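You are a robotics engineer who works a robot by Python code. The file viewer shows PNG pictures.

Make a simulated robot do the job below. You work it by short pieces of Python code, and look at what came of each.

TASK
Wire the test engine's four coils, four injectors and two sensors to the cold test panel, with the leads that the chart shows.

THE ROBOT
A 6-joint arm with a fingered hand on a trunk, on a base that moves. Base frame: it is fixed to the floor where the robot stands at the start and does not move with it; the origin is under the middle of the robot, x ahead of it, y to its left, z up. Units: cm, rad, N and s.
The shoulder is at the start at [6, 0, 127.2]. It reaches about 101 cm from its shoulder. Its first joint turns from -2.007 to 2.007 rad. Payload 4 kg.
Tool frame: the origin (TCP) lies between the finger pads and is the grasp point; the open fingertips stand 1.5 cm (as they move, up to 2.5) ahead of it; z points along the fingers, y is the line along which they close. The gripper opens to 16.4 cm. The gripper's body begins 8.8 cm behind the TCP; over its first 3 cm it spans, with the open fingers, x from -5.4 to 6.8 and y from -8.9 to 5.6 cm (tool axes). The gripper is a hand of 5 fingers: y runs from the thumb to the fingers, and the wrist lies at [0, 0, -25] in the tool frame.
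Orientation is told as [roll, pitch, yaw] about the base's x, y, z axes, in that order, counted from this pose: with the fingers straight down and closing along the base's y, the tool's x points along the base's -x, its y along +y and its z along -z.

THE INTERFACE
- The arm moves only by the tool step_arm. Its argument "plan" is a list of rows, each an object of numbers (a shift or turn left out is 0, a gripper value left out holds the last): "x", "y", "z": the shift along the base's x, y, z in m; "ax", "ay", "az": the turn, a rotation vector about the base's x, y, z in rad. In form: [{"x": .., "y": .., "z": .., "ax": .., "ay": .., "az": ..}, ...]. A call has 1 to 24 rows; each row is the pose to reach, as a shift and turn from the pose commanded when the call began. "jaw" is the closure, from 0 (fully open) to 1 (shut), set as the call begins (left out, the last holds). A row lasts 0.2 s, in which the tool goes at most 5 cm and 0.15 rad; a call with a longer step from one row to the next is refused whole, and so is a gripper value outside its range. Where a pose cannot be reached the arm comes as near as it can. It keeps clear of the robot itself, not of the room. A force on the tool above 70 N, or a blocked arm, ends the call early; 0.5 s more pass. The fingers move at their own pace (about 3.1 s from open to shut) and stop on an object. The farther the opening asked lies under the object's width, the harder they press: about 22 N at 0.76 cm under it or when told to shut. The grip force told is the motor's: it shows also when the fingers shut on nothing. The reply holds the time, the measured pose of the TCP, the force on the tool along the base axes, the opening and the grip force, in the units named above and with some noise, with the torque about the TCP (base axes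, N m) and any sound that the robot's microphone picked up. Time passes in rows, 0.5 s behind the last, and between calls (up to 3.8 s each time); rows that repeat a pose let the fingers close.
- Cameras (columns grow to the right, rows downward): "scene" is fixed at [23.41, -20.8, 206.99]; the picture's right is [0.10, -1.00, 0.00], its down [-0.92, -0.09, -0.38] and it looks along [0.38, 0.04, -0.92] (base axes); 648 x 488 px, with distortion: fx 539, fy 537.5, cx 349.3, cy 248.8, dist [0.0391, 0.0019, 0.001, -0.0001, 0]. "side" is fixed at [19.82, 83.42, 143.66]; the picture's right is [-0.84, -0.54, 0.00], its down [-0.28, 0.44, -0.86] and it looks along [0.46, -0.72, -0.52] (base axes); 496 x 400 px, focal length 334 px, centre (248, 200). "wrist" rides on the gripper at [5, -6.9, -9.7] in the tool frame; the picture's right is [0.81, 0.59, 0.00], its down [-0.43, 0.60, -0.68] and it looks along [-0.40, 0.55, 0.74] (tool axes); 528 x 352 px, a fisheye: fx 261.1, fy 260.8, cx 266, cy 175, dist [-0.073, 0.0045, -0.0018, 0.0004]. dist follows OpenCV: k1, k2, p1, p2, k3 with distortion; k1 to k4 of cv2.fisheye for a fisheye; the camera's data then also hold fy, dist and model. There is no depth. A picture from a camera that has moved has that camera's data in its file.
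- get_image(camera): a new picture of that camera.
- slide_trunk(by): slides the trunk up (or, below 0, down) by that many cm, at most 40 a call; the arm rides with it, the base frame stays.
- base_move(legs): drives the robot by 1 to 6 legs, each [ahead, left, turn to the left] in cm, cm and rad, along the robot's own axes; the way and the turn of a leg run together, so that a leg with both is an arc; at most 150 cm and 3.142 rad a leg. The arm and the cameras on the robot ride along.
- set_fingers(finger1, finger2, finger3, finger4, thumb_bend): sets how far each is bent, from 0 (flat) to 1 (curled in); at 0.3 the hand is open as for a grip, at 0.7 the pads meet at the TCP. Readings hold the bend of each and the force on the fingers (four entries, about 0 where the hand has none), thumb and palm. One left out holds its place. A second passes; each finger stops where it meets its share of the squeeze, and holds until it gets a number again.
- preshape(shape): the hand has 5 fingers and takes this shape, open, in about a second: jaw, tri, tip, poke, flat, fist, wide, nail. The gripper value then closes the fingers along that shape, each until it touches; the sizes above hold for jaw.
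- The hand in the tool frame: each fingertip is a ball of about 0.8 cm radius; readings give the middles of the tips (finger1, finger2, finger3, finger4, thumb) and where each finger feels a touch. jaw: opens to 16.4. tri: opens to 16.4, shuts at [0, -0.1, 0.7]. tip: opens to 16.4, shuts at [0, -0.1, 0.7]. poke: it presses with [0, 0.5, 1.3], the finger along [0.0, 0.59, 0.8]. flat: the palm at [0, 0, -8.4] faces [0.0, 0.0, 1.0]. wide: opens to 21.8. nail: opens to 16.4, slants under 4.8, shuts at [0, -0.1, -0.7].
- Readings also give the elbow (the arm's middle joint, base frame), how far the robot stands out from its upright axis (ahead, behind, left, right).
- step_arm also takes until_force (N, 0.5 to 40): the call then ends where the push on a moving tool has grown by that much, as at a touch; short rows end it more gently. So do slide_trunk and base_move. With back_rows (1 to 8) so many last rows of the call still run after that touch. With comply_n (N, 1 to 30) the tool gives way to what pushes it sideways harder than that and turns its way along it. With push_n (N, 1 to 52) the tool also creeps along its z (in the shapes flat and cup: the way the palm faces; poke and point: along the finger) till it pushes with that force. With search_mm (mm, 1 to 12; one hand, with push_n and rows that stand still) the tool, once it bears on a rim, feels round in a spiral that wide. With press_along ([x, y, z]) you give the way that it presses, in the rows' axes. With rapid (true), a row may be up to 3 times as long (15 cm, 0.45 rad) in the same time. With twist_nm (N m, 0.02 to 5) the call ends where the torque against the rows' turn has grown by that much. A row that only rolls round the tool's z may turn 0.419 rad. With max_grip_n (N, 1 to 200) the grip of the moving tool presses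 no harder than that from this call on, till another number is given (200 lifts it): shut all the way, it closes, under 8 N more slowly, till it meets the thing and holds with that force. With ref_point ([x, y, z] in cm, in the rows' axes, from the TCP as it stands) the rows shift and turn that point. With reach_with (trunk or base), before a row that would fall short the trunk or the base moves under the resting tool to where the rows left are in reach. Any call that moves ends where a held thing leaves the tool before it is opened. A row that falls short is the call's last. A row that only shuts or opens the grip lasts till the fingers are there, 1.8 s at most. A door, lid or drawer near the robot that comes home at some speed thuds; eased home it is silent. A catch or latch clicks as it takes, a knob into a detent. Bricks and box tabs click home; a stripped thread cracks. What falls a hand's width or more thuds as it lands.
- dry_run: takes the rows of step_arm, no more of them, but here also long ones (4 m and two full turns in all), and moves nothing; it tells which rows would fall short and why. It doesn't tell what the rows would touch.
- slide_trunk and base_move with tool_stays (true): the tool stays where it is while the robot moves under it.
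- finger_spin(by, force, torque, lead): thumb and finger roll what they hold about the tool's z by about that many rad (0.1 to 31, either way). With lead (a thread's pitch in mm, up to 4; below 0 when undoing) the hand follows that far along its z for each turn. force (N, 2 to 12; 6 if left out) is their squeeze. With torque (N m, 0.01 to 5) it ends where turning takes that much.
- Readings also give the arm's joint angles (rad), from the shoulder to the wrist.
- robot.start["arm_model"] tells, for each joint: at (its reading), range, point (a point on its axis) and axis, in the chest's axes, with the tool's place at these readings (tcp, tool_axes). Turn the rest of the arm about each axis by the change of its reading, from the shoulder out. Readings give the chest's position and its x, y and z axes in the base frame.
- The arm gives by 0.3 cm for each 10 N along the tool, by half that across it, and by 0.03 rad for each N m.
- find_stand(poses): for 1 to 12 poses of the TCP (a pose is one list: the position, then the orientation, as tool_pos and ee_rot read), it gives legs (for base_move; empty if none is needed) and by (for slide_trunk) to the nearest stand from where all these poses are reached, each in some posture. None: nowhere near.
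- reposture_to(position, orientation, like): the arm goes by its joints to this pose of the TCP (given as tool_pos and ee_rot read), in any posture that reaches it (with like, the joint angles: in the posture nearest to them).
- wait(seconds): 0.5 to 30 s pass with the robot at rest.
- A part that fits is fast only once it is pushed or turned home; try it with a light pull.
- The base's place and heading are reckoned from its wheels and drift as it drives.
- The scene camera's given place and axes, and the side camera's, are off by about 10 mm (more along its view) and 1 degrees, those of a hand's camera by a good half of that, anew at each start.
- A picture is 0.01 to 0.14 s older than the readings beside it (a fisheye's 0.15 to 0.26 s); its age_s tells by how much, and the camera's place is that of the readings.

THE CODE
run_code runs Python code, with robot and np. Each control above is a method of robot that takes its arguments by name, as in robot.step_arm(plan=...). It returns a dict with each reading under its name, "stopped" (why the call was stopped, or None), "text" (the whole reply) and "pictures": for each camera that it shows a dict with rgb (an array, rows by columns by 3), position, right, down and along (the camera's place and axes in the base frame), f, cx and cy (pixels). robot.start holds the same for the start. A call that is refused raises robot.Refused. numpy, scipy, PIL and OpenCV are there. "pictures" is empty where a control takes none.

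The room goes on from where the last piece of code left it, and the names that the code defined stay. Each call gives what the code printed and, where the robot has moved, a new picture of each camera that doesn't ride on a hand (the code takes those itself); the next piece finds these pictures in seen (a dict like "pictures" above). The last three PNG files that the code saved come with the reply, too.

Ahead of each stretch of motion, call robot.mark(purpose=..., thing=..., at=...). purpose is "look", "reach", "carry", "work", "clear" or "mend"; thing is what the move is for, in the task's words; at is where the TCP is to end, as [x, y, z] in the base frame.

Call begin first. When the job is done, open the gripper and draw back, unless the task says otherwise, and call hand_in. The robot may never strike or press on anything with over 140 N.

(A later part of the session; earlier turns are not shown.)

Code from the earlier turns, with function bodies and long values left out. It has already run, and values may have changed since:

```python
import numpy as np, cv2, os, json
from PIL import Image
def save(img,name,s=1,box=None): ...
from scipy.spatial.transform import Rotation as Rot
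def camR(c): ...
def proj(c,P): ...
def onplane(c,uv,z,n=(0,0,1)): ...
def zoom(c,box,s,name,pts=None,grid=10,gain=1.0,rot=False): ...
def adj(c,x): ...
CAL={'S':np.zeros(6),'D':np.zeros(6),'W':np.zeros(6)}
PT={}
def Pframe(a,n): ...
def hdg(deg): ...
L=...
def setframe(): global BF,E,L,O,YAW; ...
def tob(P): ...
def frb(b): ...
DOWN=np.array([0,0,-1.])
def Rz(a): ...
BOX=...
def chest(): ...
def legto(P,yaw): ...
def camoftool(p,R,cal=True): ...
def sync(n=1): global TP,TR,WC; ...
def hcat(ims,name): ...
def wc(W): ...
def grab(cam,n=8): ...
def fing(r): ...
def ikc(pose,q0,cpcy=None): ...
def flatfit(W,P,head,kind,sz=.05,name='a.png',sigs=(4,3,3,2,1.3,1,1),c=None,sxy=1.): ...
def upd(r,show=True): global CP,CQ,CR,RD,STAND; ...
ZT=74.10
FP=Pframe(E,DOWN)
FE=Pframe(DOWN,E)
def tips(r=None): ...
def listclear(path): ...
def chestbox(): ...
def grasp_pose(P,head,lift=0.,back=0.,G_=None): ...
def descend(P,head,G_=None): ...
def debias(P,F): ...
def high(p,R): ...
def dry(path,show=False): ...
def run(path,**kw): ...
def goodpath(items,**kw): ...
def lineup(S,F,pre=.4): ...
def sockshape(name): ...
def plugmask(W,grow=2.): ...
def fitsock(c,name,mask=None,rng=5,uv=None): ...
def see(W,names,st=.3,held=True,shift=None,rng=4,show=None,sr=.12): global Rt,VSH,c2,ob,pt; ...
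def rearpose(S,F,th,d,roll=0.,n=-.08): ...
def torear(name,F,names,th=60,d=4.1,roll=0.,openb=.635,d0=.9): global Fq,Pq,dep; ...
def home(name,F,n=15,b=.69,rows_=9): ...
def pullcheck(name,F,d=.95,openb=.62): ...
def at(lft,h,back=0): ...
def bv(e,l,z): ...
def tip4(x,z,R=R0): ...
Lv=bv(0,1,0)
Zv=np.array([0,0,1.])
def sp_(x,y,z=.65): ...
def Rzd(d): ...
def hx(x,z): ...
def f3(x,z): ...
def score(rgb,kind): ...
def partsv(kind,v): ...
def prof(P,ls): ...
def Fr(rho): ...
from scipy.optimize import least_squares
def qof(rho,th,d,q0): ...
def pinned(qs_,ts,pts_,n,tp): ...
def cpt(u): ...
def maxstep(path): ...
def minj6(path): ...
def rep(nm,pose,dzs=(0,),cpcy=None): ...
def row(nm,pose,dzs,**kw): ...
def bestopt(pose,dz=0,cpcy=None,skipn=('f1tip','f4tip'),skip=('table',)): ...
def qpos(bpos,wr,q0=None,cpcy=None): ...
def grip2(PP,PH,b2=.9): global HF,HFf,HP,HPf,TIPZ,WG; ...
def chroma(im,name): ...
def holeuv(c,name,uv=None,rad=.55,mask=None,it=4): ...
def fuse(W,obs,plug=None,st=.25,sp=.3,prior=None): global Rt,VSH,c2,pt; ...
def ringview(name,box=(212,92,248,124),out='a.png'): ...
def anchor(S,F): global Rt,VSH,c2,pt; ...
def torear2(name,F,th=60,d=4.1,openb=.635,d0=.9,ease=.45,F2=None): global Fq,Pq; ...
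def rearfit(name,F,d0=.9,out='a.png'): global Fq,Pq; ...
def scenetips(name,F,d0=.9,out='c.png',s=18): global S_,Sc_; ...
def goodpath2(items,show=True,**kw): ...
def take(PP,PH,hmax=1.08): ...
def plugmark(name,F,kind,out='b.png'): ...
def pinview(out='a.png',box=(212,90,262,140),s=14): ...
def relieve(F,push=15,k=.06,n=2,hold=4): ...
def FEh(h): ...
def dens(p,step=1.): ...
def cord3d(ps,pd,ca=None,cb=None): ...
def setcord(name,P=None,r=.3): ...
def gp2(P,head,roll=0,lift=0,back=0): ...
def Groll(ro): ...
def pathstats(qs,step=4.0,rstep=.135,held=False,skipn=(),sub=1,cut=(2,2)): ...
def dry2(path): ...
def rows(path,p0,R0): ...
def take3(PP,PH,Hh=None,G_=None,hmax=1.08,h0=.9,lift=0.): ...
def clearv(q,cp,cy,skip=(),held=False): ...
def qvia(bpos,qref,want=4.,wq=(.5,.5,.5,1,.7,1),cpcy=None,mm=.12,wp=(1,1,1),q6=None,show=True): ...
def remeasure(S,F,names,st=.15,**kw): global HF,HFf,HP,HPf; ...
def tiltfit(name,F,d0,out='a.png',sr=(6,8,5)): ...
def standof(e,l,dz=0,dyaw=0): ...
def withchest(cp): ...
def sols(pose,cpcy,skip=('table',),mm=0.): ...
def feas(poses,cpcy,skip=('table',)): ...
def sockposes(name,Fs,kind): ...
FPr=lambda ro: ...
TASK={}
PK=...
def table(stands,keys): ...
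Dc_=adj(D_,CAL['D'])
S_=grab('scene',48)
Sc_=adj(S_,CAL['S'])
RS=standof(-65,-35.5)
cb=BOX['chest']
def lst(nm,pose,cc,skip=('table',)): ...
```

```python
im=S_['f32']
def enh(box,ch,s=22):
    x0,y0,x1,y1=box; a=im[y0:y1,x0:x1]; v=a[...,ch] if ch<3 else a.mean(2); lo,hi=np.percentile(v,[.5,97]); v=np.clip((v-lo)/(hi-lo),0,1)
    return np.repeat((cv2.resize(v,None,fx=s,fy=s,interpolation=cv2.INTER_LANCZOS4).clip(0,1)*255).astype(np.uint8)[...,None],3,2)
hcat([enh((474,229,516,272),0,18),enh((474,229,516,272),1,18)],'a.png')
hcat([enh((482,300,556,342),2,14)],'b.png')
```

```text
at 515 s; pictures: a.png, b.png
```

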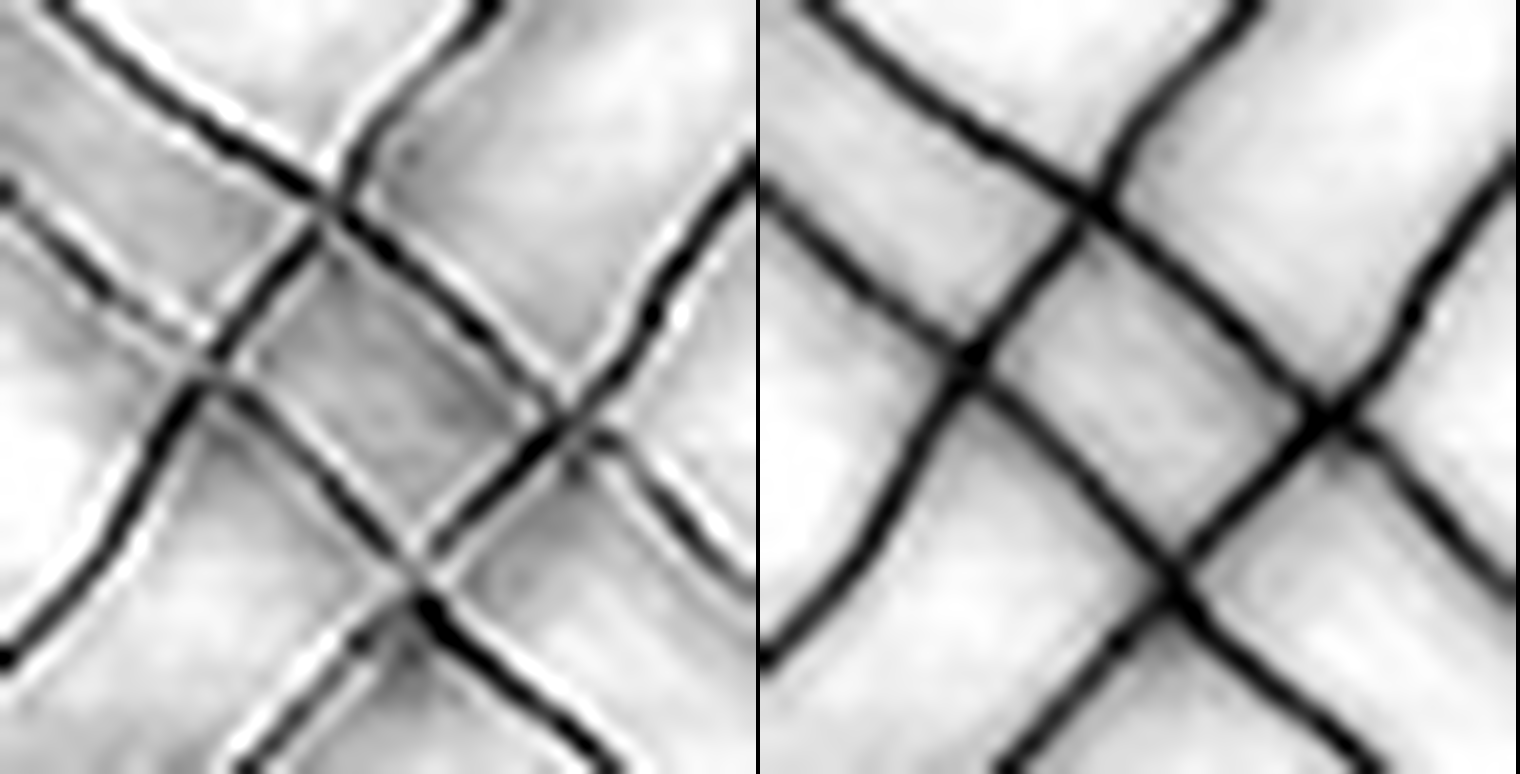

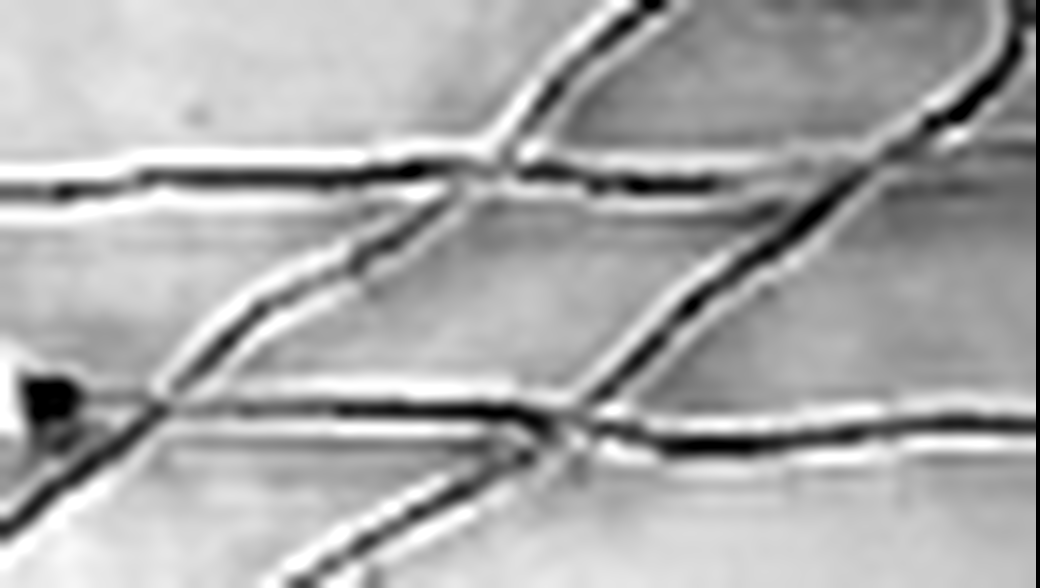

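```python
Bc=cord3d([(250,374),(243,364),(228,358),(210,360),(197,356),(193,347),(197,325),(205,295),(215,277),(235,267),(262,259),(285,248),(299,232),(306,205)],[(334,213),(332,208),(324,211),(314,214),(306,206),(292,187),(274,168),(276,158),(273,145),(264,133),(250,128)]) if False else None
setcord('blue1',dens([(-36.3,15.3,89),(-35,18,92),(-32,24,94),(-28,25,98),(-21,21,103),(-15,14,102),(-14,5,104),(-10,-1,103.5),(-4,-2.6,105)],2.5),r=1.)
BOX.pop('CINJA',None)
q1=ikc((TP-E*3+Zv*5,TR),CQ)
qt=qvia((-14,29,115),[.4,.9,1.9,1.3,.55,.2],q6=.3)
path=goodpath2([q1,qt])
if path: listclear(path)
print(legto(RS[0],RS[1]))
```

```text
via [-14.  29. 115.] [0.55 0.57 2.24 1.27 0.64 0.2 ] (10.6, 'panel', 'f1dip') plug dir [ 0.4   0.91 -0.03] from i1 37
rows 13 margin 0.32 dq 0.10 q end [0.55 0.57 2.24 1.27 0.64 0.2 ] min clear [(0.2, 'blue1~21', 'f3pip', 0), (3.7, 'blue1~21', 'f3pip', 1)] end (10.6, 'panel', 'f1dip', 12)
   way [[-5, -3, 107], [-7, -3, 111], [-8, 0, 113], [-9, 3, 115], [-10, 7, 116], [-11, 11, 117], [-11, 14, 117], [-12, 17, 117], [-12, 20, 117], [-13, 23, 116], [-13, 26, 116], [-14, 28, 115], [-14, 29, 115]] min|j6| 0.637 dry True
0 [ -5.  -3. 107.] [0.96 1.13 1.65 1.94 0.88 0.45] [(0.2, 'blue1~21', 'f3pip'), (0.6, 'blue1~19', 'f3pip')]
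2 [ -8.   0. 113.] [0.98 0.94 1.85 1.83 0.88 0.46] [(6.2, 'blue1~18', 'f3pip'), (6.2, 'blue1~21', 'f2pip')]
4 [-10.   7. 116.] [0.93 0.77 2.01 1.7  0.85 0.43] [(7.6, 'panel', 'f1tip'), (8.8, 'ch1', 'f1tip')]
6 [-11.  14. 117.] [0.84 0.67 2.12 1.56 0.79 0.37] [(8.6, 'panel', 'f1tip'), (9.7, 'ch1', 'f1tip')]
8 [-12.  20. 117.] [0.74 0.61 2.19 1.45 0.74 0.31] [(9.3, 'panel', 'f1tip'), (10.5, 'ch1', 'f1tip')]
10 [-13.  26. 116.] [0.63 0.58 2.23 1.34 0.68 0.25] [(10.1, 'panel', 'f1tip'), (10.6, 'PTEMP', 'f1tip')]
12 [-14.  29. 115.] [0.55 0.57 2.24 1.27 0.64 0.2 ] [(10.6, 'panel', 'f1dip'), (11.1, 'blue1~10', 'f3pip')]
[-2.3622131782547657, -73.93199732965701, 0.0012658101635873997]
at 515 s; pictures: scene, side
```

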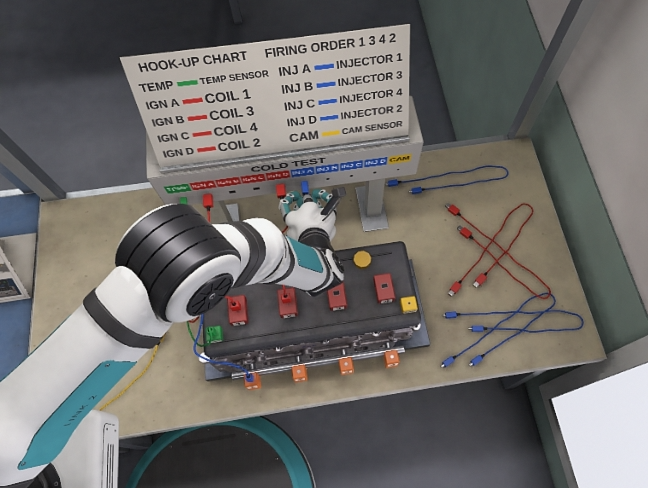

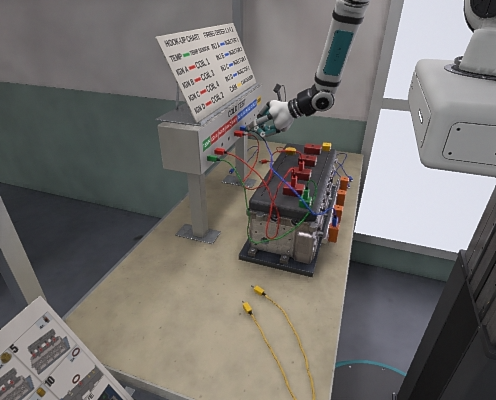

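```python
qt=qvia((-14,32,115),[.4,.9,1.9,1.3,.55,.2],q6=.3); path=goodpath2([q1,qt])
robot.mark(purpose='clear',thing='blue plug in INJ A',at=path[-1][0].round(1).tolist())
r=run(path); fing(r)
S0=grab('scene',16); D0=grab('side',16)
leg=legto(RS[0],RS[1]); print(leg)
robot.mark(purpose='reach',thing='red lead on the right of the bench',at=(TP+RS[0]-chest()[0]).round(1).tolist())
r=upd(robot.base_move(legs=[leg])); print(r['text'][:1200]); sync(10); chestbox(); print(tob(chest()[0]),np.degrees(chest()[1])-YAW,tob(TP))
save(WC['rgb'],'c.png',2)
```

```text
via [-14.  32. 115.] [0.49 0.57 2.25 1.27 0.65 0.2 ] (11.1, 'panel', 'f1dip') plug dir [ 0.35  0.94 -0.01] from i1 38
rows 14 margin 0.31 dq 0.10 q end [0.49 0.57 2.25 1.27 0.65 0.2 ] min clear [(0.1, 'blue1~21', 'f3pip', 0), (3.5, 'blue1~21', 'f3pip', 1)] end (11.1, 'panel', 'f1dip', 13)
   way [[-5, -3, 107], [-7, -3, 110], [-8, 0, 113], [-9, 3, 115], [-10, 6, 116], [-10, 10, 117], [-11, 14, 117], [-11, 17, 117], [-12, 20, 117], [-12, 23, 117], [-13, 26, 116], [-13, 29, 116], [-14, 31, 115], [-14, 32, 115]] min|j6| 0.654 dry True
t=518.4 q [0.49 0.56 2.25 1.26 0.66 0.21] stop:  
   err [-0.13  0.26  0.25] [ 0.08  0.06 -0.06] bench [-14.05  32.28 115.23]
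   bend 0.63 0.63 f1 [ 2.11 -0.71  0.9 ] f4 [-2.11 -0.62  0.99] forces [0.0, 0.0, 0.0, 0.0, 0.0, 0.1] F bench [ 0.2 -0.8  0. ]
[-2.2552048040055555, -74.18371781673345, 0.0013629835904709064]
t=522.7 q [0.49 0.56 2.25 1.27 0.66 0.21] stop:  
clock: 522.7
tool_pos: [74.44, -48.15, 115.17]
ee_rot: [-0.604, 0.191, 3.015]
wrist_force: [-0.3, 0.1, -0.3]
ft_torque: [0.01, 0.02, 0.03]
grip_width: 4.86
grip_force: 0.0
shape: fingers
bend: [0.63, 0.86, 0.85, 0.63, 1.0]
finger forces: [0.0, 0.0, 0.1, 0.0, 0.1, 0.0]
fingertips: [[2.11, -0.71, 0.6], [0.44, -1.3, -2.45], [-0.54, -1.09, -2.41], [-2.11, -0.62, 0.69], [0.02, 2.87, -4.17]]
joint angles: [0.494, 0.565, 0.0, 2.255, 1.267, 0.66, 0.208]
elbow: [52.51, -57.45, 172.6]
trunk travel left (down, up): [-97.7, 1.3]
robot x, y, heading: [25.74, -53.18, 0.227]
stands out: [53.9, 33.0, 30.8, 32.1]
chest position: [25.71, -52.91, 144.82]
chest axes: [[0.9742, 0.2255, -0.0012], [-0.2255, 0.9742, -0.0008], [0.001, 0.001, 1.0]]
[-65.1  -34.02 144.82] -0.6896280474613139 [-16.59 -41.06 115.22]
at 523 s; pictures: scene, side, c.png
```

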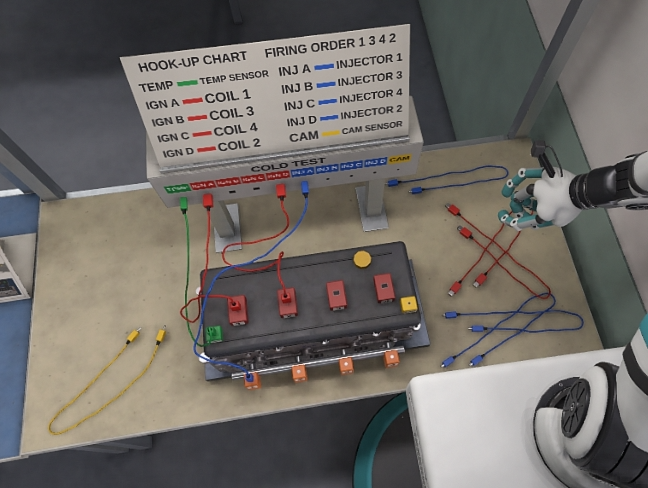

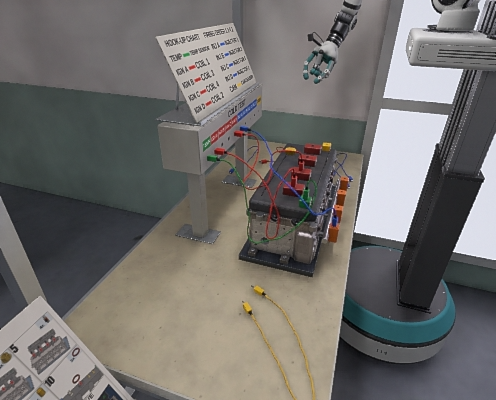

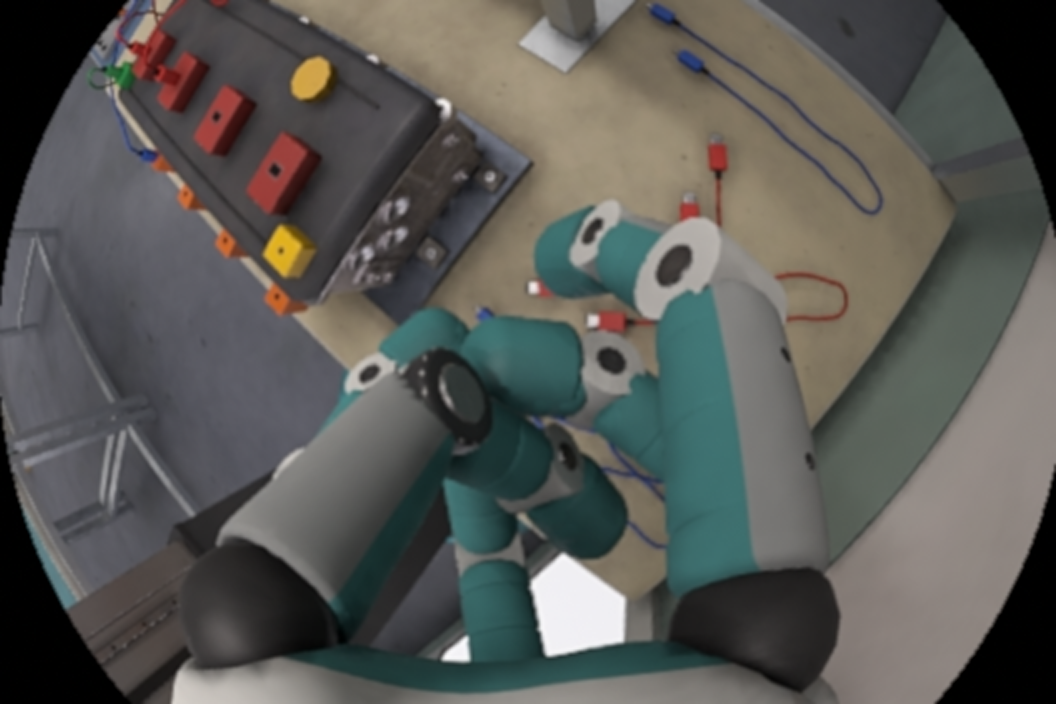

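```python
S_=grab('scene',32); Sc_=adj(S_,CAL['S']); D_=grab('side',32); Dc_=adj(D_,CAL['D']); sync(16)
PL={}
for k,kind,uv,h in (('r3a','red',(453.5,209.5),41),('r3b','red',(465.3,232.5),39),('r4a','red',(455.5,286),131),('r4b','red',(480.5,278),128),('b1a','blue',(392.5,182.5),90),('b1b','blue',(416,190),90),('b2a','blue',(450.5,314.5),82),('b2b','blue',(477,328),81),('b3a','blue',(447.5,361),114),('b3b','blue',(476,359.5),114)):
    P=onplane(Sc_,uv,ZT+.75); print(k,end=' '); PL[k]=(kind,)+flatfit(None,P,h+YAW,kind,sz=.01,name=None,sigs=(2,1.3,1,1),c=Sc_)
c=wc(WC); print({k:proj(c,PT[k])[0].round(1) for k in ('c3','c4','cam')},{k:proj(c,v[1])[0].round(1) for k,v in PL.items()})
zoom(WC,(80,20,200,150),8,'a.png',pts=proj(c,np.array([PT[k] for k in ('c3','c4','cam')])))
zoom(WC,(230,0,400,180),6,'b.png',pts=proj(c,np.array([v[1] for v in PL.values()])))
```

```text
r3a flat: bench [  2.53 -41.67  74.75] head 52.0 (bench 38.2) moved [-0.08  0.03 -0.   -2.77] sd [0.04 0.04 0.01 1.6 ] cost 36
r3b flat: bench [ -4.68 -43.27  74.75] head 52.0 (bench 38.3) moved [-0.03 -0.02  0.   -0.73] sd [0.04 0.04 0.01 1.49] cost 41
r4a flat: bench [-19.38 -36.99  74.75] head 145.9 (bench 132.1) moved [-0.38  0.09  0.    1.13] sd [0.04 0.03 0.01 1.07] cost 36
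r4b flat: bench [-18.18 -43.9   74.75] head 142.1 (bench 128.3) moved [-0.31  0.07  0.    0.33] sd [0.04 0.03 0.01 1.05] cost 32
b1a flat: bench [ 13.5  -26.83  74.75] head 105.4 (bench 91.7) moved [-0.    0.02  0.    1.73] sd [0.06 0.06 0.01 2.2 ] cost 40
b1b flat: bench [ 10.09 -32.85  74.75] head 105.6 (bench 91.9) moved [-0.05 -0.02  0.    1.89] sd [0.05 0.07 0.01 2.23] cost 33
b2a flat: bench [-26.24 -34.13  74.75] head 100.6 (bench 86.9) moved [-0.02  0.04 -0.    4.87] sd [0.04 0.05 0.01 1.52] cost 37
b2b flat: bench [-30.68 -39.83  74.75] head 96.7 (bench 82.9) moved [-0.06  0.03 -0.    1.94] sd [0.04 0.05 0.01 1.62] cost 38
b3a flat: bench [-37.6  -30.83  74.75] head 129.8 (bench 116.1) moved [-0.07 -0.07  0.    2.13] sd [0.04 0.04 0.01 1.38] cost 62
b3b flat: bench [-38.48 -37.66  74.75] head 133.7 (bench 119.9) moved [-0.28 -0.04  0.    5.93] sd [0.03 0.04 0.01 1.06] cost 114
{'c3': array([106.2,  58.5]), 'c4': array([135.5,  85.4]), 'cam': array([138.3, 125.4])} {'r3a': array([356.4,  78.3]), 'r3b': array([342.3, 108.1]), 'r4a': array([274.1, 143.1]), 'r4b': array([303.7, 160. ]), 'b1a': array([329. ,   6.9]), 'b1b': array([342.8,  30.4]), 'b2a': array([243.6, 159.7]), 'b2b': array([251.4, 192.5]), 'b3a': array([202.9, 189.2]), 'b3b': array([223.3, 211.7])}
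at 523 s; pictures: a.png, b.png
```

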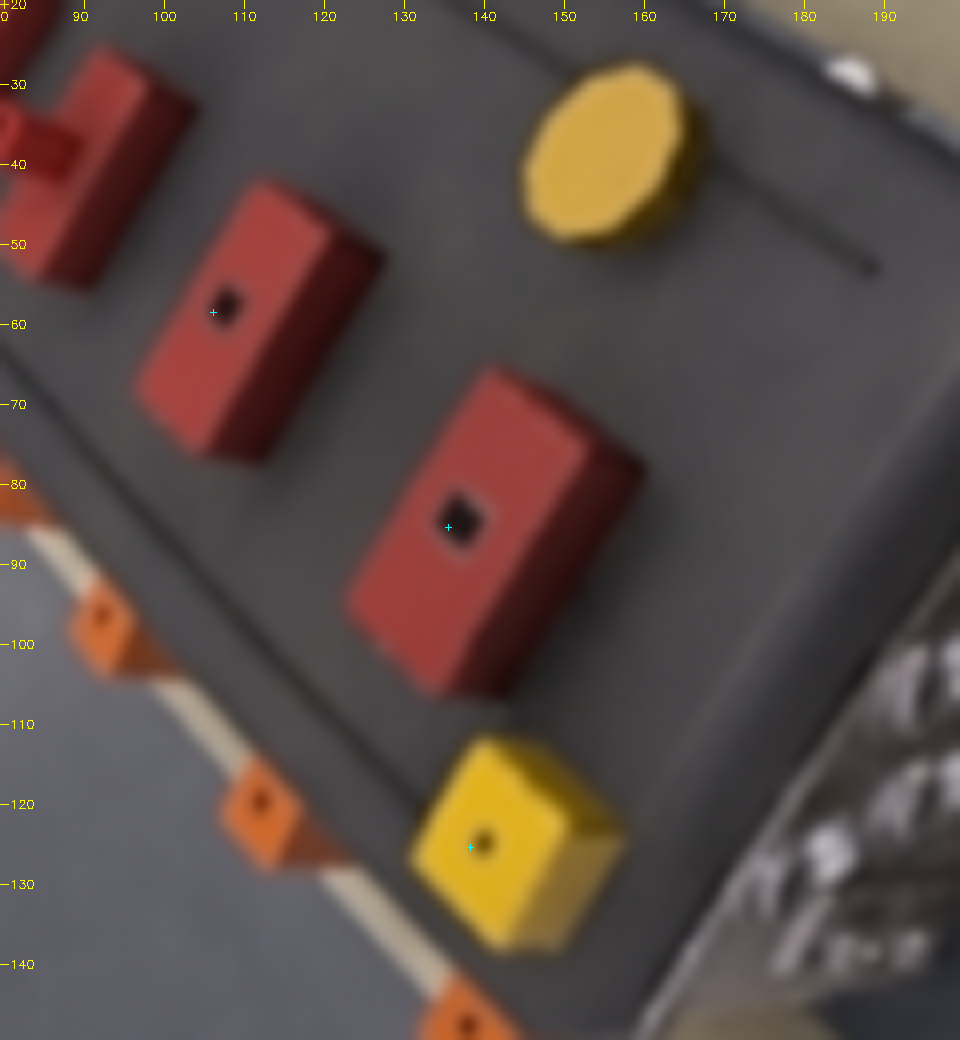

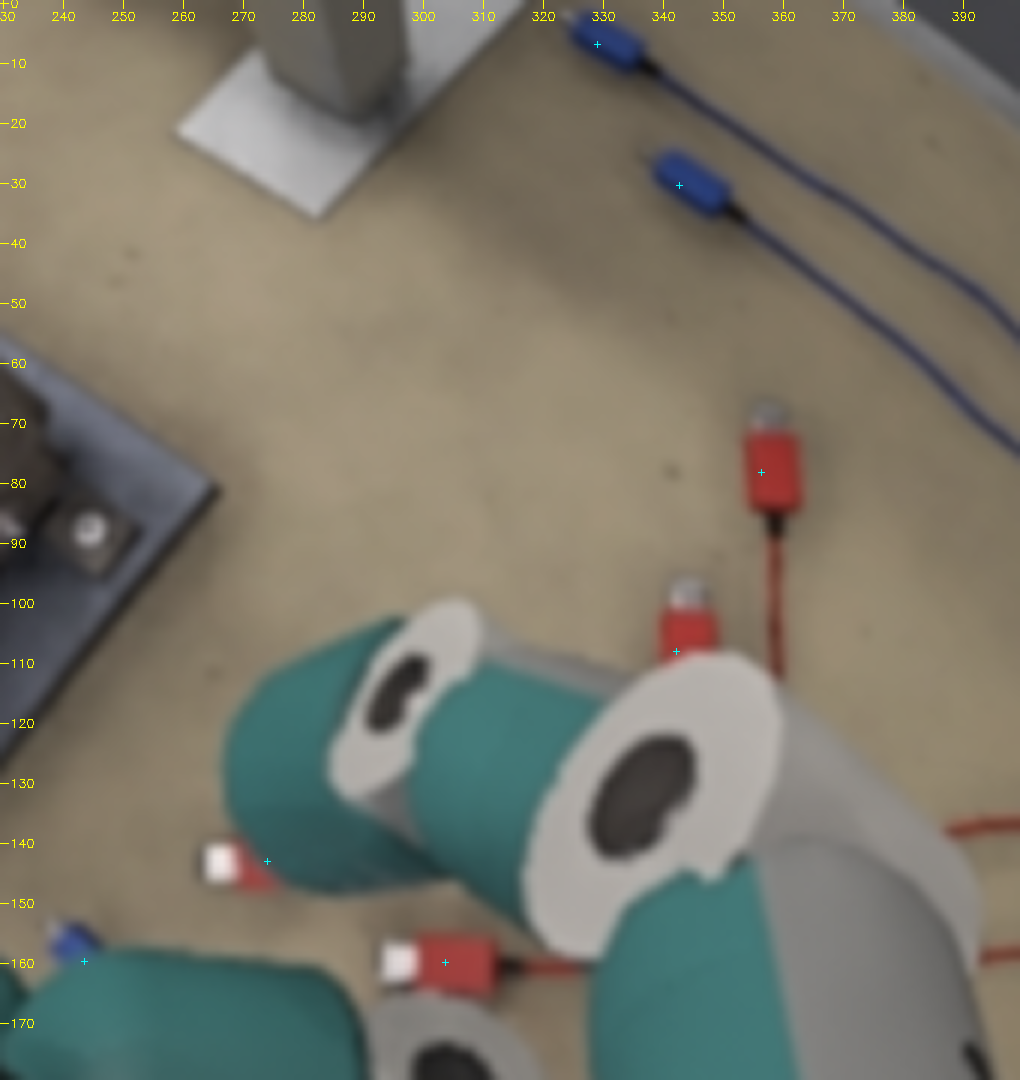

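```python
def redrift(t,yaw,cen):
    """carry the scene model into the robot's present wheel frame"""
    global FP,FE,Lv,Sc_,Dc_
    R=Rz(yaw); f=lambda P: R@(np.array(P)-cen)+cen+t
    for k in PT: PT[k]=f(PT[k])
    for k in PL: PL[k]=(PL[k][0],f(PL[k][1]),PL[k][2]+np.degrees(yaw))
    for key,raw in (('S',S_),('D',D_)):
        c=adj(raw,CAL[key]); R0=camR(raw); R2=camR(c)@R.T
        CAL[key]=np.r_[(f(c['position'])-raw['position'])@np.linalg.inv(R0),Rot.from_matrix(R2@np.linalg.inv(R0)).as_rotvec()]
    setframe(); Lv=L; FP=Pframe(E,DOWN); FE=Pframe(DOWN,E); Sc_=adj(S_,CAL['S']); Dc_=adj(D_,CAL['D']); chestbox()
def fitdrift(c,obs):
    X=np.array([p for p,_ in obs]); U=np.array([u for _,u in obs]); cen=X.mean(0)*[1,1,0]
    def res(x):
        Y=(X-cen)@Rz(x[2]).T+cen+[x[0],x[1],0]; return np.r_[((proj(adj(c,x[3:]),Y)-U)/.35).ravel(),x[:2]/2,x[2]/.01,x[3:6]/.12,x[6:]/np.radians(.15)]
    o=least_squares(res,np.zeros(9)); x=o.x; print('drift',x[:2].round(2),'yaw %.2f'%np.degrees(x[2]),'cam',x[3:6].round(2),np.degrees(x[6:]).round(2),'res',(o.fun[:2*len(X)]*.35).round(1)); return np.r_[x[:2],0],x[2],cen
obs=[(PT['c3'],(107.7,57.8)),(PT['c4'],(137,84.6)),(PT['cam'],(139.9,124.8)),(PT['i2'],(92,96.4)),(PT['i3'],(112,119.6)),(PT['i4'],(137.9,147.7)),(PL['r3a'][1],(358.3,78.2)),(PL['r4b'][1],(305.6,160)),(PL['b1a'][1],(330.5,6.5)),(PL['b1b'][1],(344.7,30))]
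t,yw,cen=fitdrift(c,obs); u0=proj(Sc_,PT['c3']),proj(Dc_,PT['c3']); redrift(t,yw,cen); print(u0,proj(Sc_,PT['c3']),proj(Dc_,PT['c3']),YAW); VSH=np.zeros(3)
tw=tips()@TR.T+TP; print(proj(Sc_,tw),proj(Dc_,tw))
hcat([zoom(Sc_,(490,165,540,215),12,'a.png',pts=proj(Sc_,tw)) is None and np.array(Image.open('a.png').convert('RGB'))][:0] or [np.zeros((2,2,3),np.uint8)],'c.png') if False else None
zoom(Sc_,(490,165,540,215),12,'a.png',pts=proj(Sc_,tw)); zoom(Dc_,(295,45,345,95),12,'b.png',pts=proj(Dc_,tw));
```

```text
drift [ 0.3  -0.17] yaw -0.05 cam [ 0.01 -0.01  0.06] [0.03 0.04 0.  ] res [-0.3 -0.2  0.1 -0.  -0.1 -0.   0.1  0.1 -0.1 -0.1  0.4  0.2 -0.2 -0.1 -0.1 -0.3  0.3  0.1 -0.1  0.2]
(array([[335.57, 292.42]]), array([[306.8 , 156.44]])) [[335.57 292.42]] [[306.8  156.44]] 13.674782342130321
[[505.8  192.65]
 [502.41 213.66]] [[306.24  76.75]
 [314.95  80.69]]
at 523 s; pictures: a.png, b.png
```

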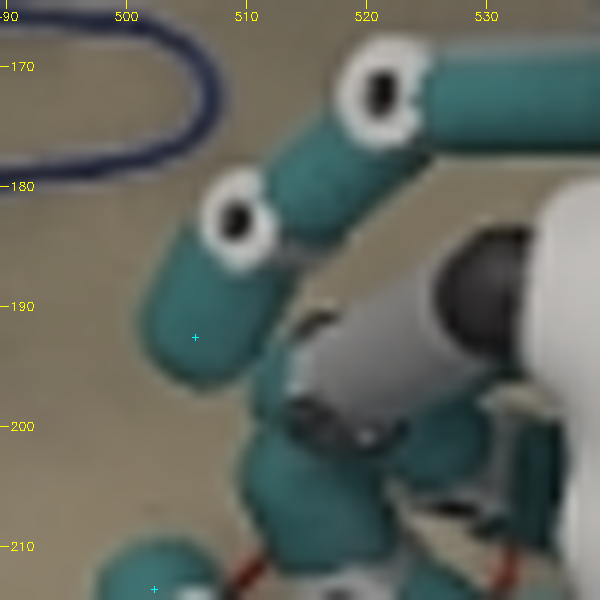

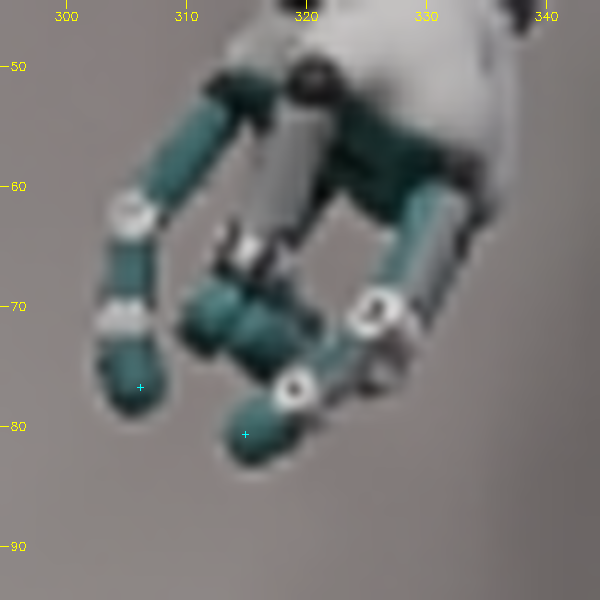

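```python
XR=np.array([onplane(Sc_,u,ZT+.4) for u in [(485,249),(492,240),(505,251.5),(497,261)]]); XB=np.array([onplane(Sc_,u,ZT+.4) for u in [(493,328),(516,311.5),(544,311),(522,329.5)]])
print(tob(XR).round(1),tob(XB).round(1))
cc=chest()
for b,h in [((-18,-48,86),38),((-16,-50,84),38),((-17,-46,88),25),((-14,-53,84),55)]:
    ps=grasp_pose(frb(np.array([b[0],b[1],74.7])),h+YAW,b[2]-75); cam=camoftool(*ps); lst(str(b),ps,cc); print(proj(cam,XR).round().tolist(),proj(cam,XB).round().tolist(),proj(cam,np.array([PL[k][1] for k in ('r3a','r3b','r4a','r4b')])).round().tolist())
```

```text
[[-10.  -47.4  74.5]
 [ -7.8 -49.8  74.5]
 [-11.5 -52.4  74.5]
 [-13.8 -49.6  74.5]] [[-31.2 -43.9  74.5]
 [-27.9 -50.7  74.5]
 [-28.8 -57.7  74.5]
 [-32.6 -50.9  74.5]]
(-18, -48, 86) 0.77 [ 0.67  1.39  1.8   1.85  0.62 -0.07] cl 8.5 sum 1.8
[[299.0, 49.0], [327.0, 31.0], [351.0, 70.0], [319.0, 89.0]] [[246.0, 242.0], [309.0, 231.0], [370.0, 252.0], [303.0, 268.0]] [[258.0, -44.0], [264.0, 2.0], [197.0, 131.0], [256.0, 127.0]]
(-16, -50, 84) 0.81 [0.68 1.45 1.67 1.75 0.61 0.04] cl 6.6 sum 1.8
[[271.0, 63.0], [300.0, 42.0], [325.0, 85.0], [290.0, 107.0]] [[222.0, 259.0], [282.0, 252.0], [346.0, 275.0], [278.0, 287.0]] [[232.0, -38.0], [236.0, 13.0], [171.0, 148.0], [226.0, 146.0]]
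(-17, -46, 88) 0.60 [ 0.57  1.33  1.94  2.26  0.68 -0.17] cl 12.4 sum 2.1 | 0.03 [ 0.57  1.33  1.94 -0.88 -0.68  2.97] cl 12.4 sum 2.1
[[307.0, 62.0], [327.0, 39.0], [357.0, 72.0], [333.0, 96.0]] [[292.0, 253.0], [351.0, 229.0], [410.0, 235.0], [351.0, 265.0]] [[244.0, -21.0], [263.0, 23.0], [225.0, 158.0], [282.0, 142.0]]
(-14, -53, 84) 0.74 [0.71 1.5  1.41 1.16 0.67 0.37] cl 1.1 sum 1.5 | 0.23 [ 0.71  1.5   1.41 -1.98 -0.67 -2.77] cl 1.1 sum -4.7
[[254.0, 68.0], [287.0, 55.0], [297.0, 103.0], [259.0, 114.0]] [[169.0, 229.0], [221.0, 240.0], [272.0, 278.0], [211.0, 269.0]] [[253.0, -44.0], [238.0, 9.0], [148.0, 120.0], [194.0, 133.0]]
at 523 s; pictures: none, as the robot has not moved
```

```python
KIND='red'; XG=-.6
ps=grasp_pose(frb(np.array([-16,-49,74.7])),38+YAW,9.5); qg=ikc(ps,[.68,1.45,1.67,1.75,.61,.04])
path=goodpath2([qg]); 
robot.mark(purpose='reach',thing='red lead, first plug',at=grasp_pose(*PL['r3b'][1:])[0].round(1).tolist())
r=run(path); fing(r); sync(24); save(WC['rgb'],'c.png',2); W2=WC
zoom(WC,(245,15,365,125),9,'a.png',gain=1.3)
```

```text
rows 10 margin 0.35 dq 0.10 q end [0.67 1.43 1.7  1.79 0.61 0.01] min clear [(7.3, 'wall', 'wrist', 8), (7.3, 'wall', 'wrist', 9)] end (7.3, 'wall', 'wrist', 9)
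   way [[-16, -42, 114], [-15, -43, 110], [-14, -45, 107], [-14, -46, 104], [-14, -47, 100], [-14, -48, 97], [-15, -49, 93], [-16, -49, 90], [-17, -50, 87], [-17, -50, 85]] min|j6| 0.609 dry True
t=525.2 q [0.67 1.43 1.7  1.78 0.61 0.01] stop:  
   err [-0.05  0.01  0.16] [ 0.23 -0.04  0.28] bench [-17.26 -49.93  85.14]
   bend 0.63 0.63 f1 [ 2.11 -0.71  0.9 ] f4 [-2.11 -0.62  0.99] forces [0.0, 0.0, 0.1, 0.0, 0.1, 0.0] F bench [-0.8  0.5  1. ]
at 525 s; pictures: scene, side, c.png, a.png
```

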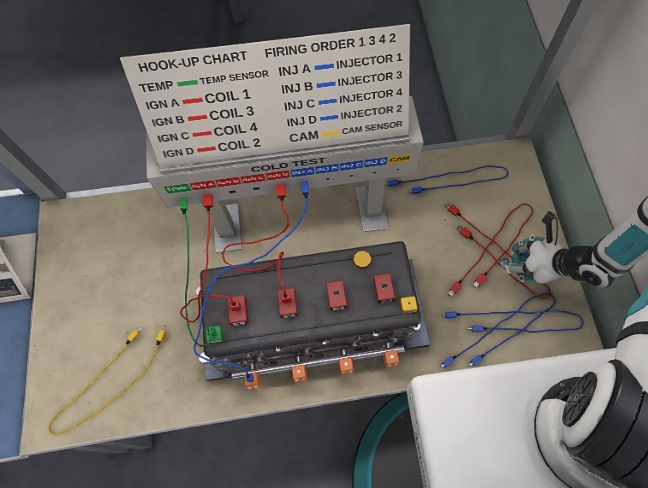

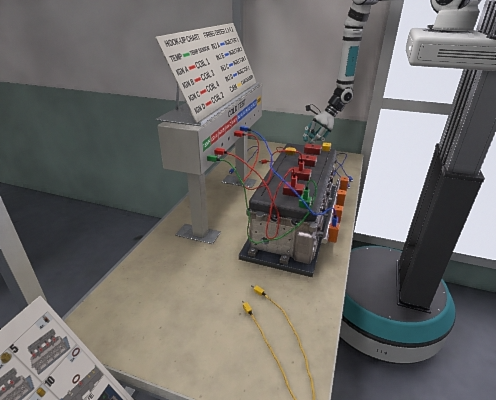

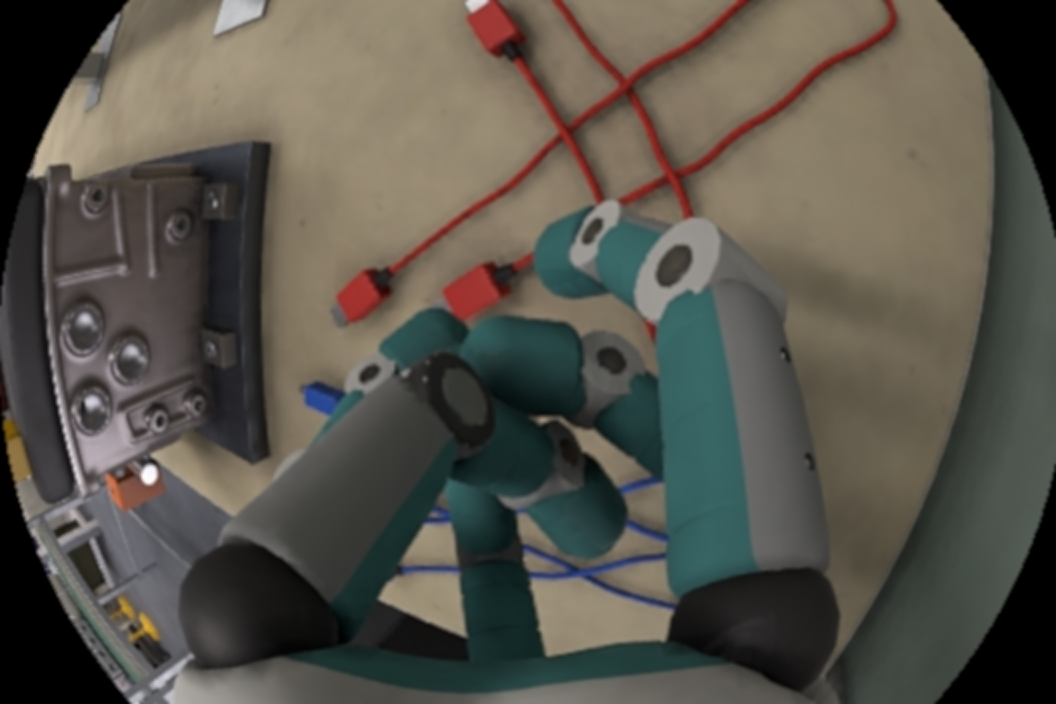

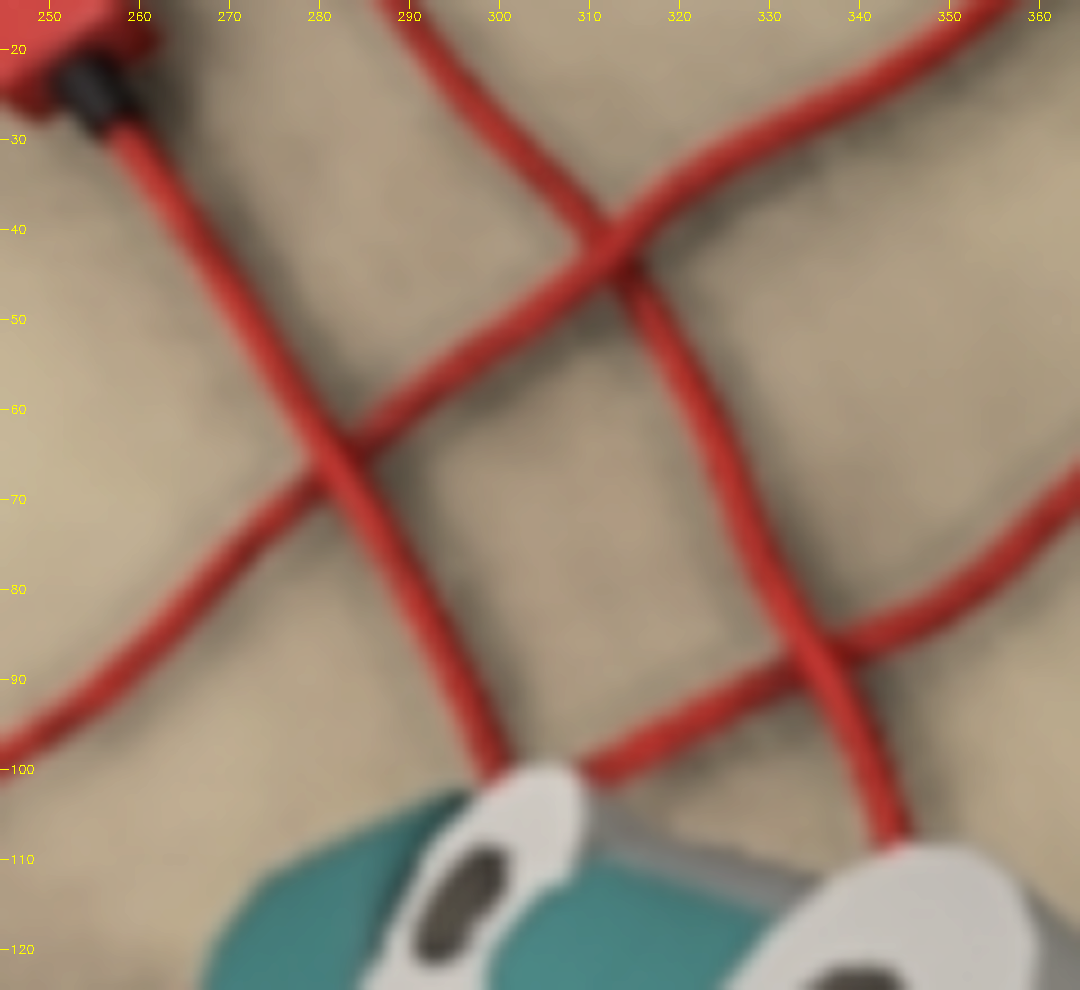

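```python
PP,PH=PL['r4b'][1:]; PP2,PH2=flatfit(W2,PP,PH,'red',name=None)
qg=ikc(grasp_pose(PP,PH,4,2),[0.39,1.91,0.73,0.33,1.07,0.27]); print(qg)
w1=qpos([-17,-46,83],[1.05,.7,.1],CQ)
path=goodpath2([w1,qg]); listclear(path)
X2=XR[1]; ux=hdg(YAW+40); uy=hdg(YAW+130)
print([((p-X2)@np.c_[ux,uy]).round(1).tolist() for p in list(XR)+[PL[k][1] for k in ('r3a','r3b','r4a','r4b')]])
for lx,ly,h in ((6,-3.5,12),(7,-3.5,18),(5,-4,10)):
    P=X2+ux*lx+uy*ly; lst(str(tob(P).round(1)),grasp_pose(P,YAW+h),chest())
```

```text
flat: bench [-18.36 -43.9   74.75] head 141.6 (bench 127.9) moved [-0.17 -0.04 -0.   -0.44] sd [0.02 0.02 0.05 0.56] cost 14
[0.41 1.82 0.77 0.29 1.13 0.27]
rows 13 margin 0.29 dq 0.13 q end [0.41 1.82 0.77 0.29 1.13 0.27] min clear [(4.2, 'table', 'f4tip', 12), (4.3, 'table', 'f4tip', 11)] end (4.2, 'table', 'f4tip', 12)
   way [[-17, -49, 85], [-17, -48, 85], [-17, -47, 85], [-17, -47, 84], [-17, -46, 84], [-17, -46, 83], [-17, -46, 82], [-17, -46, 82], [-16, -45, 81], [-16, -46, 81], [-16, -46, 80], [-16, -46, 80], [-16, -47, 79]] min|j6| 0.613 dry True
0 [-17. -49.  85.] [0.66 1.44 1.69 1.71 0.61 0.02] [(7.2, 'wall', 'wrist'), (9.8, 'table', 'f4tip')]
2 [-17. -47.  85.] [0.63 1.46 1.61 1.45 0.63 0.05] [(7.1, 'wall', 'wrist'), (9.2, 'table', 'f4tip')]
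4 [-17. -46.  84.] [0.6  1.51 1.5  1.2  0.67 0.08] [(7.1, 'wall', 'wrist'), (8.2, 'table', 'f4tip')]
6 [-17. -46.  82.] [0.56 1.56 1.36 0.94 0.73 0.12] [(6.9, 'table', 'f4tip'), (7.1, 'wall', 'wrist')]
8 [-16. -45.  81.] [0.52 1.64 1.18 0.7  0.84 0.17] [(5.6, 'table', 'f4tip'), (6.8, 'wall', 'wrist')]
10 [-16. -46.  80.] [0.46 1.74 0.95 0.46 0.99 0.22] [(4.6, 'table', 'f4tip'), (7.2, 'wall', 'wrist')]
12 [-16. -47.  79.] [0.41 1.82 0.77 0.29 1.13 0.27] [(4.2, 'table', 'f4tip'), (8.2, 'wall', 'wrist')]
[[-0.1, 3.4], [0.0, 0.0], [-4.5, 0.5], [-4.5, 4.1], [13.1, -0.3], [6.6, 3.1], [-0.6, 17.3], [-4.2, 11.3]]
[ -0.9 -48.7  74.5] 0.58 [0.38 1.76 1.16 2.28 0.44 0.3 ] cl 14.0 sum 2.6 | 0.16 [ 0.38  1.76  1.16 -0.86 -0.44 -2.84] cl 14.0 sum -3.7
[ -0.1 -48.   74.5] 0.80 [0.39 1.78 1.1  2.06 0.44 0.42] cl 13.2 sum 2.5 | 0.28 [ 0.39  1.78  1.1  -1.08 -0.44 -2.72] cl 13.2 sum -3.8
[ -1.4 -49.7  74.5] 0.54 [0.4  1.76 1.17 2.32 0.44 0.28] cl 13.5 sum 2.6 | 0.14 [ 0.4   1.76  1.17 -0.82 -0.44 -2.87] cl 13.5 sum -3.7
at 525 s; pictures: scene, side
```

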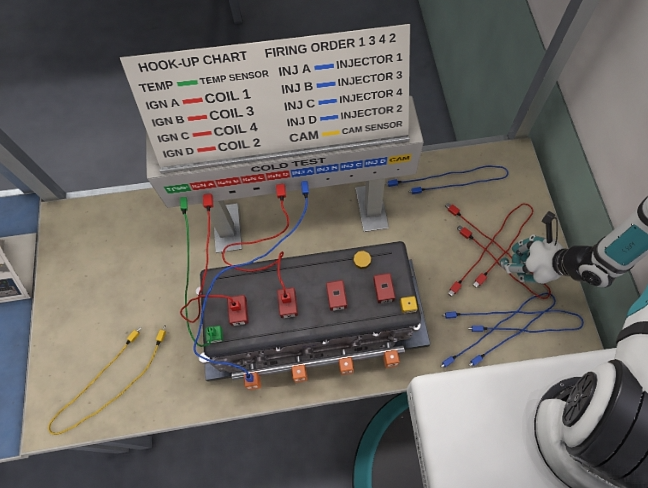

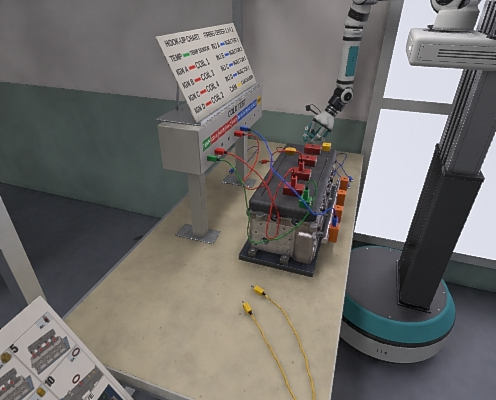

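```python
robot.mark(purpose='reach',thing='red lead woven through the other one: its upper short end',at=grasp_pose(PP,PH)[0].round(1).tolist())
r=run(path[:7]); sync(8); Wm=WC; zoom(WC,(200,20,420,200),5,'b.png',gain=1.3,pts=proj(wc(WC),XR))
```

```text
t=527.2 q [0.57 1.56 1.37 0.94 0.72 0.12] stop:  
   err [-0.08 -0.21 -0.17] [-0.28  0.02 -0.04] bench [-16.93 -45.96  82.24]
at 527 s; pictures: scene, side, b.png
```

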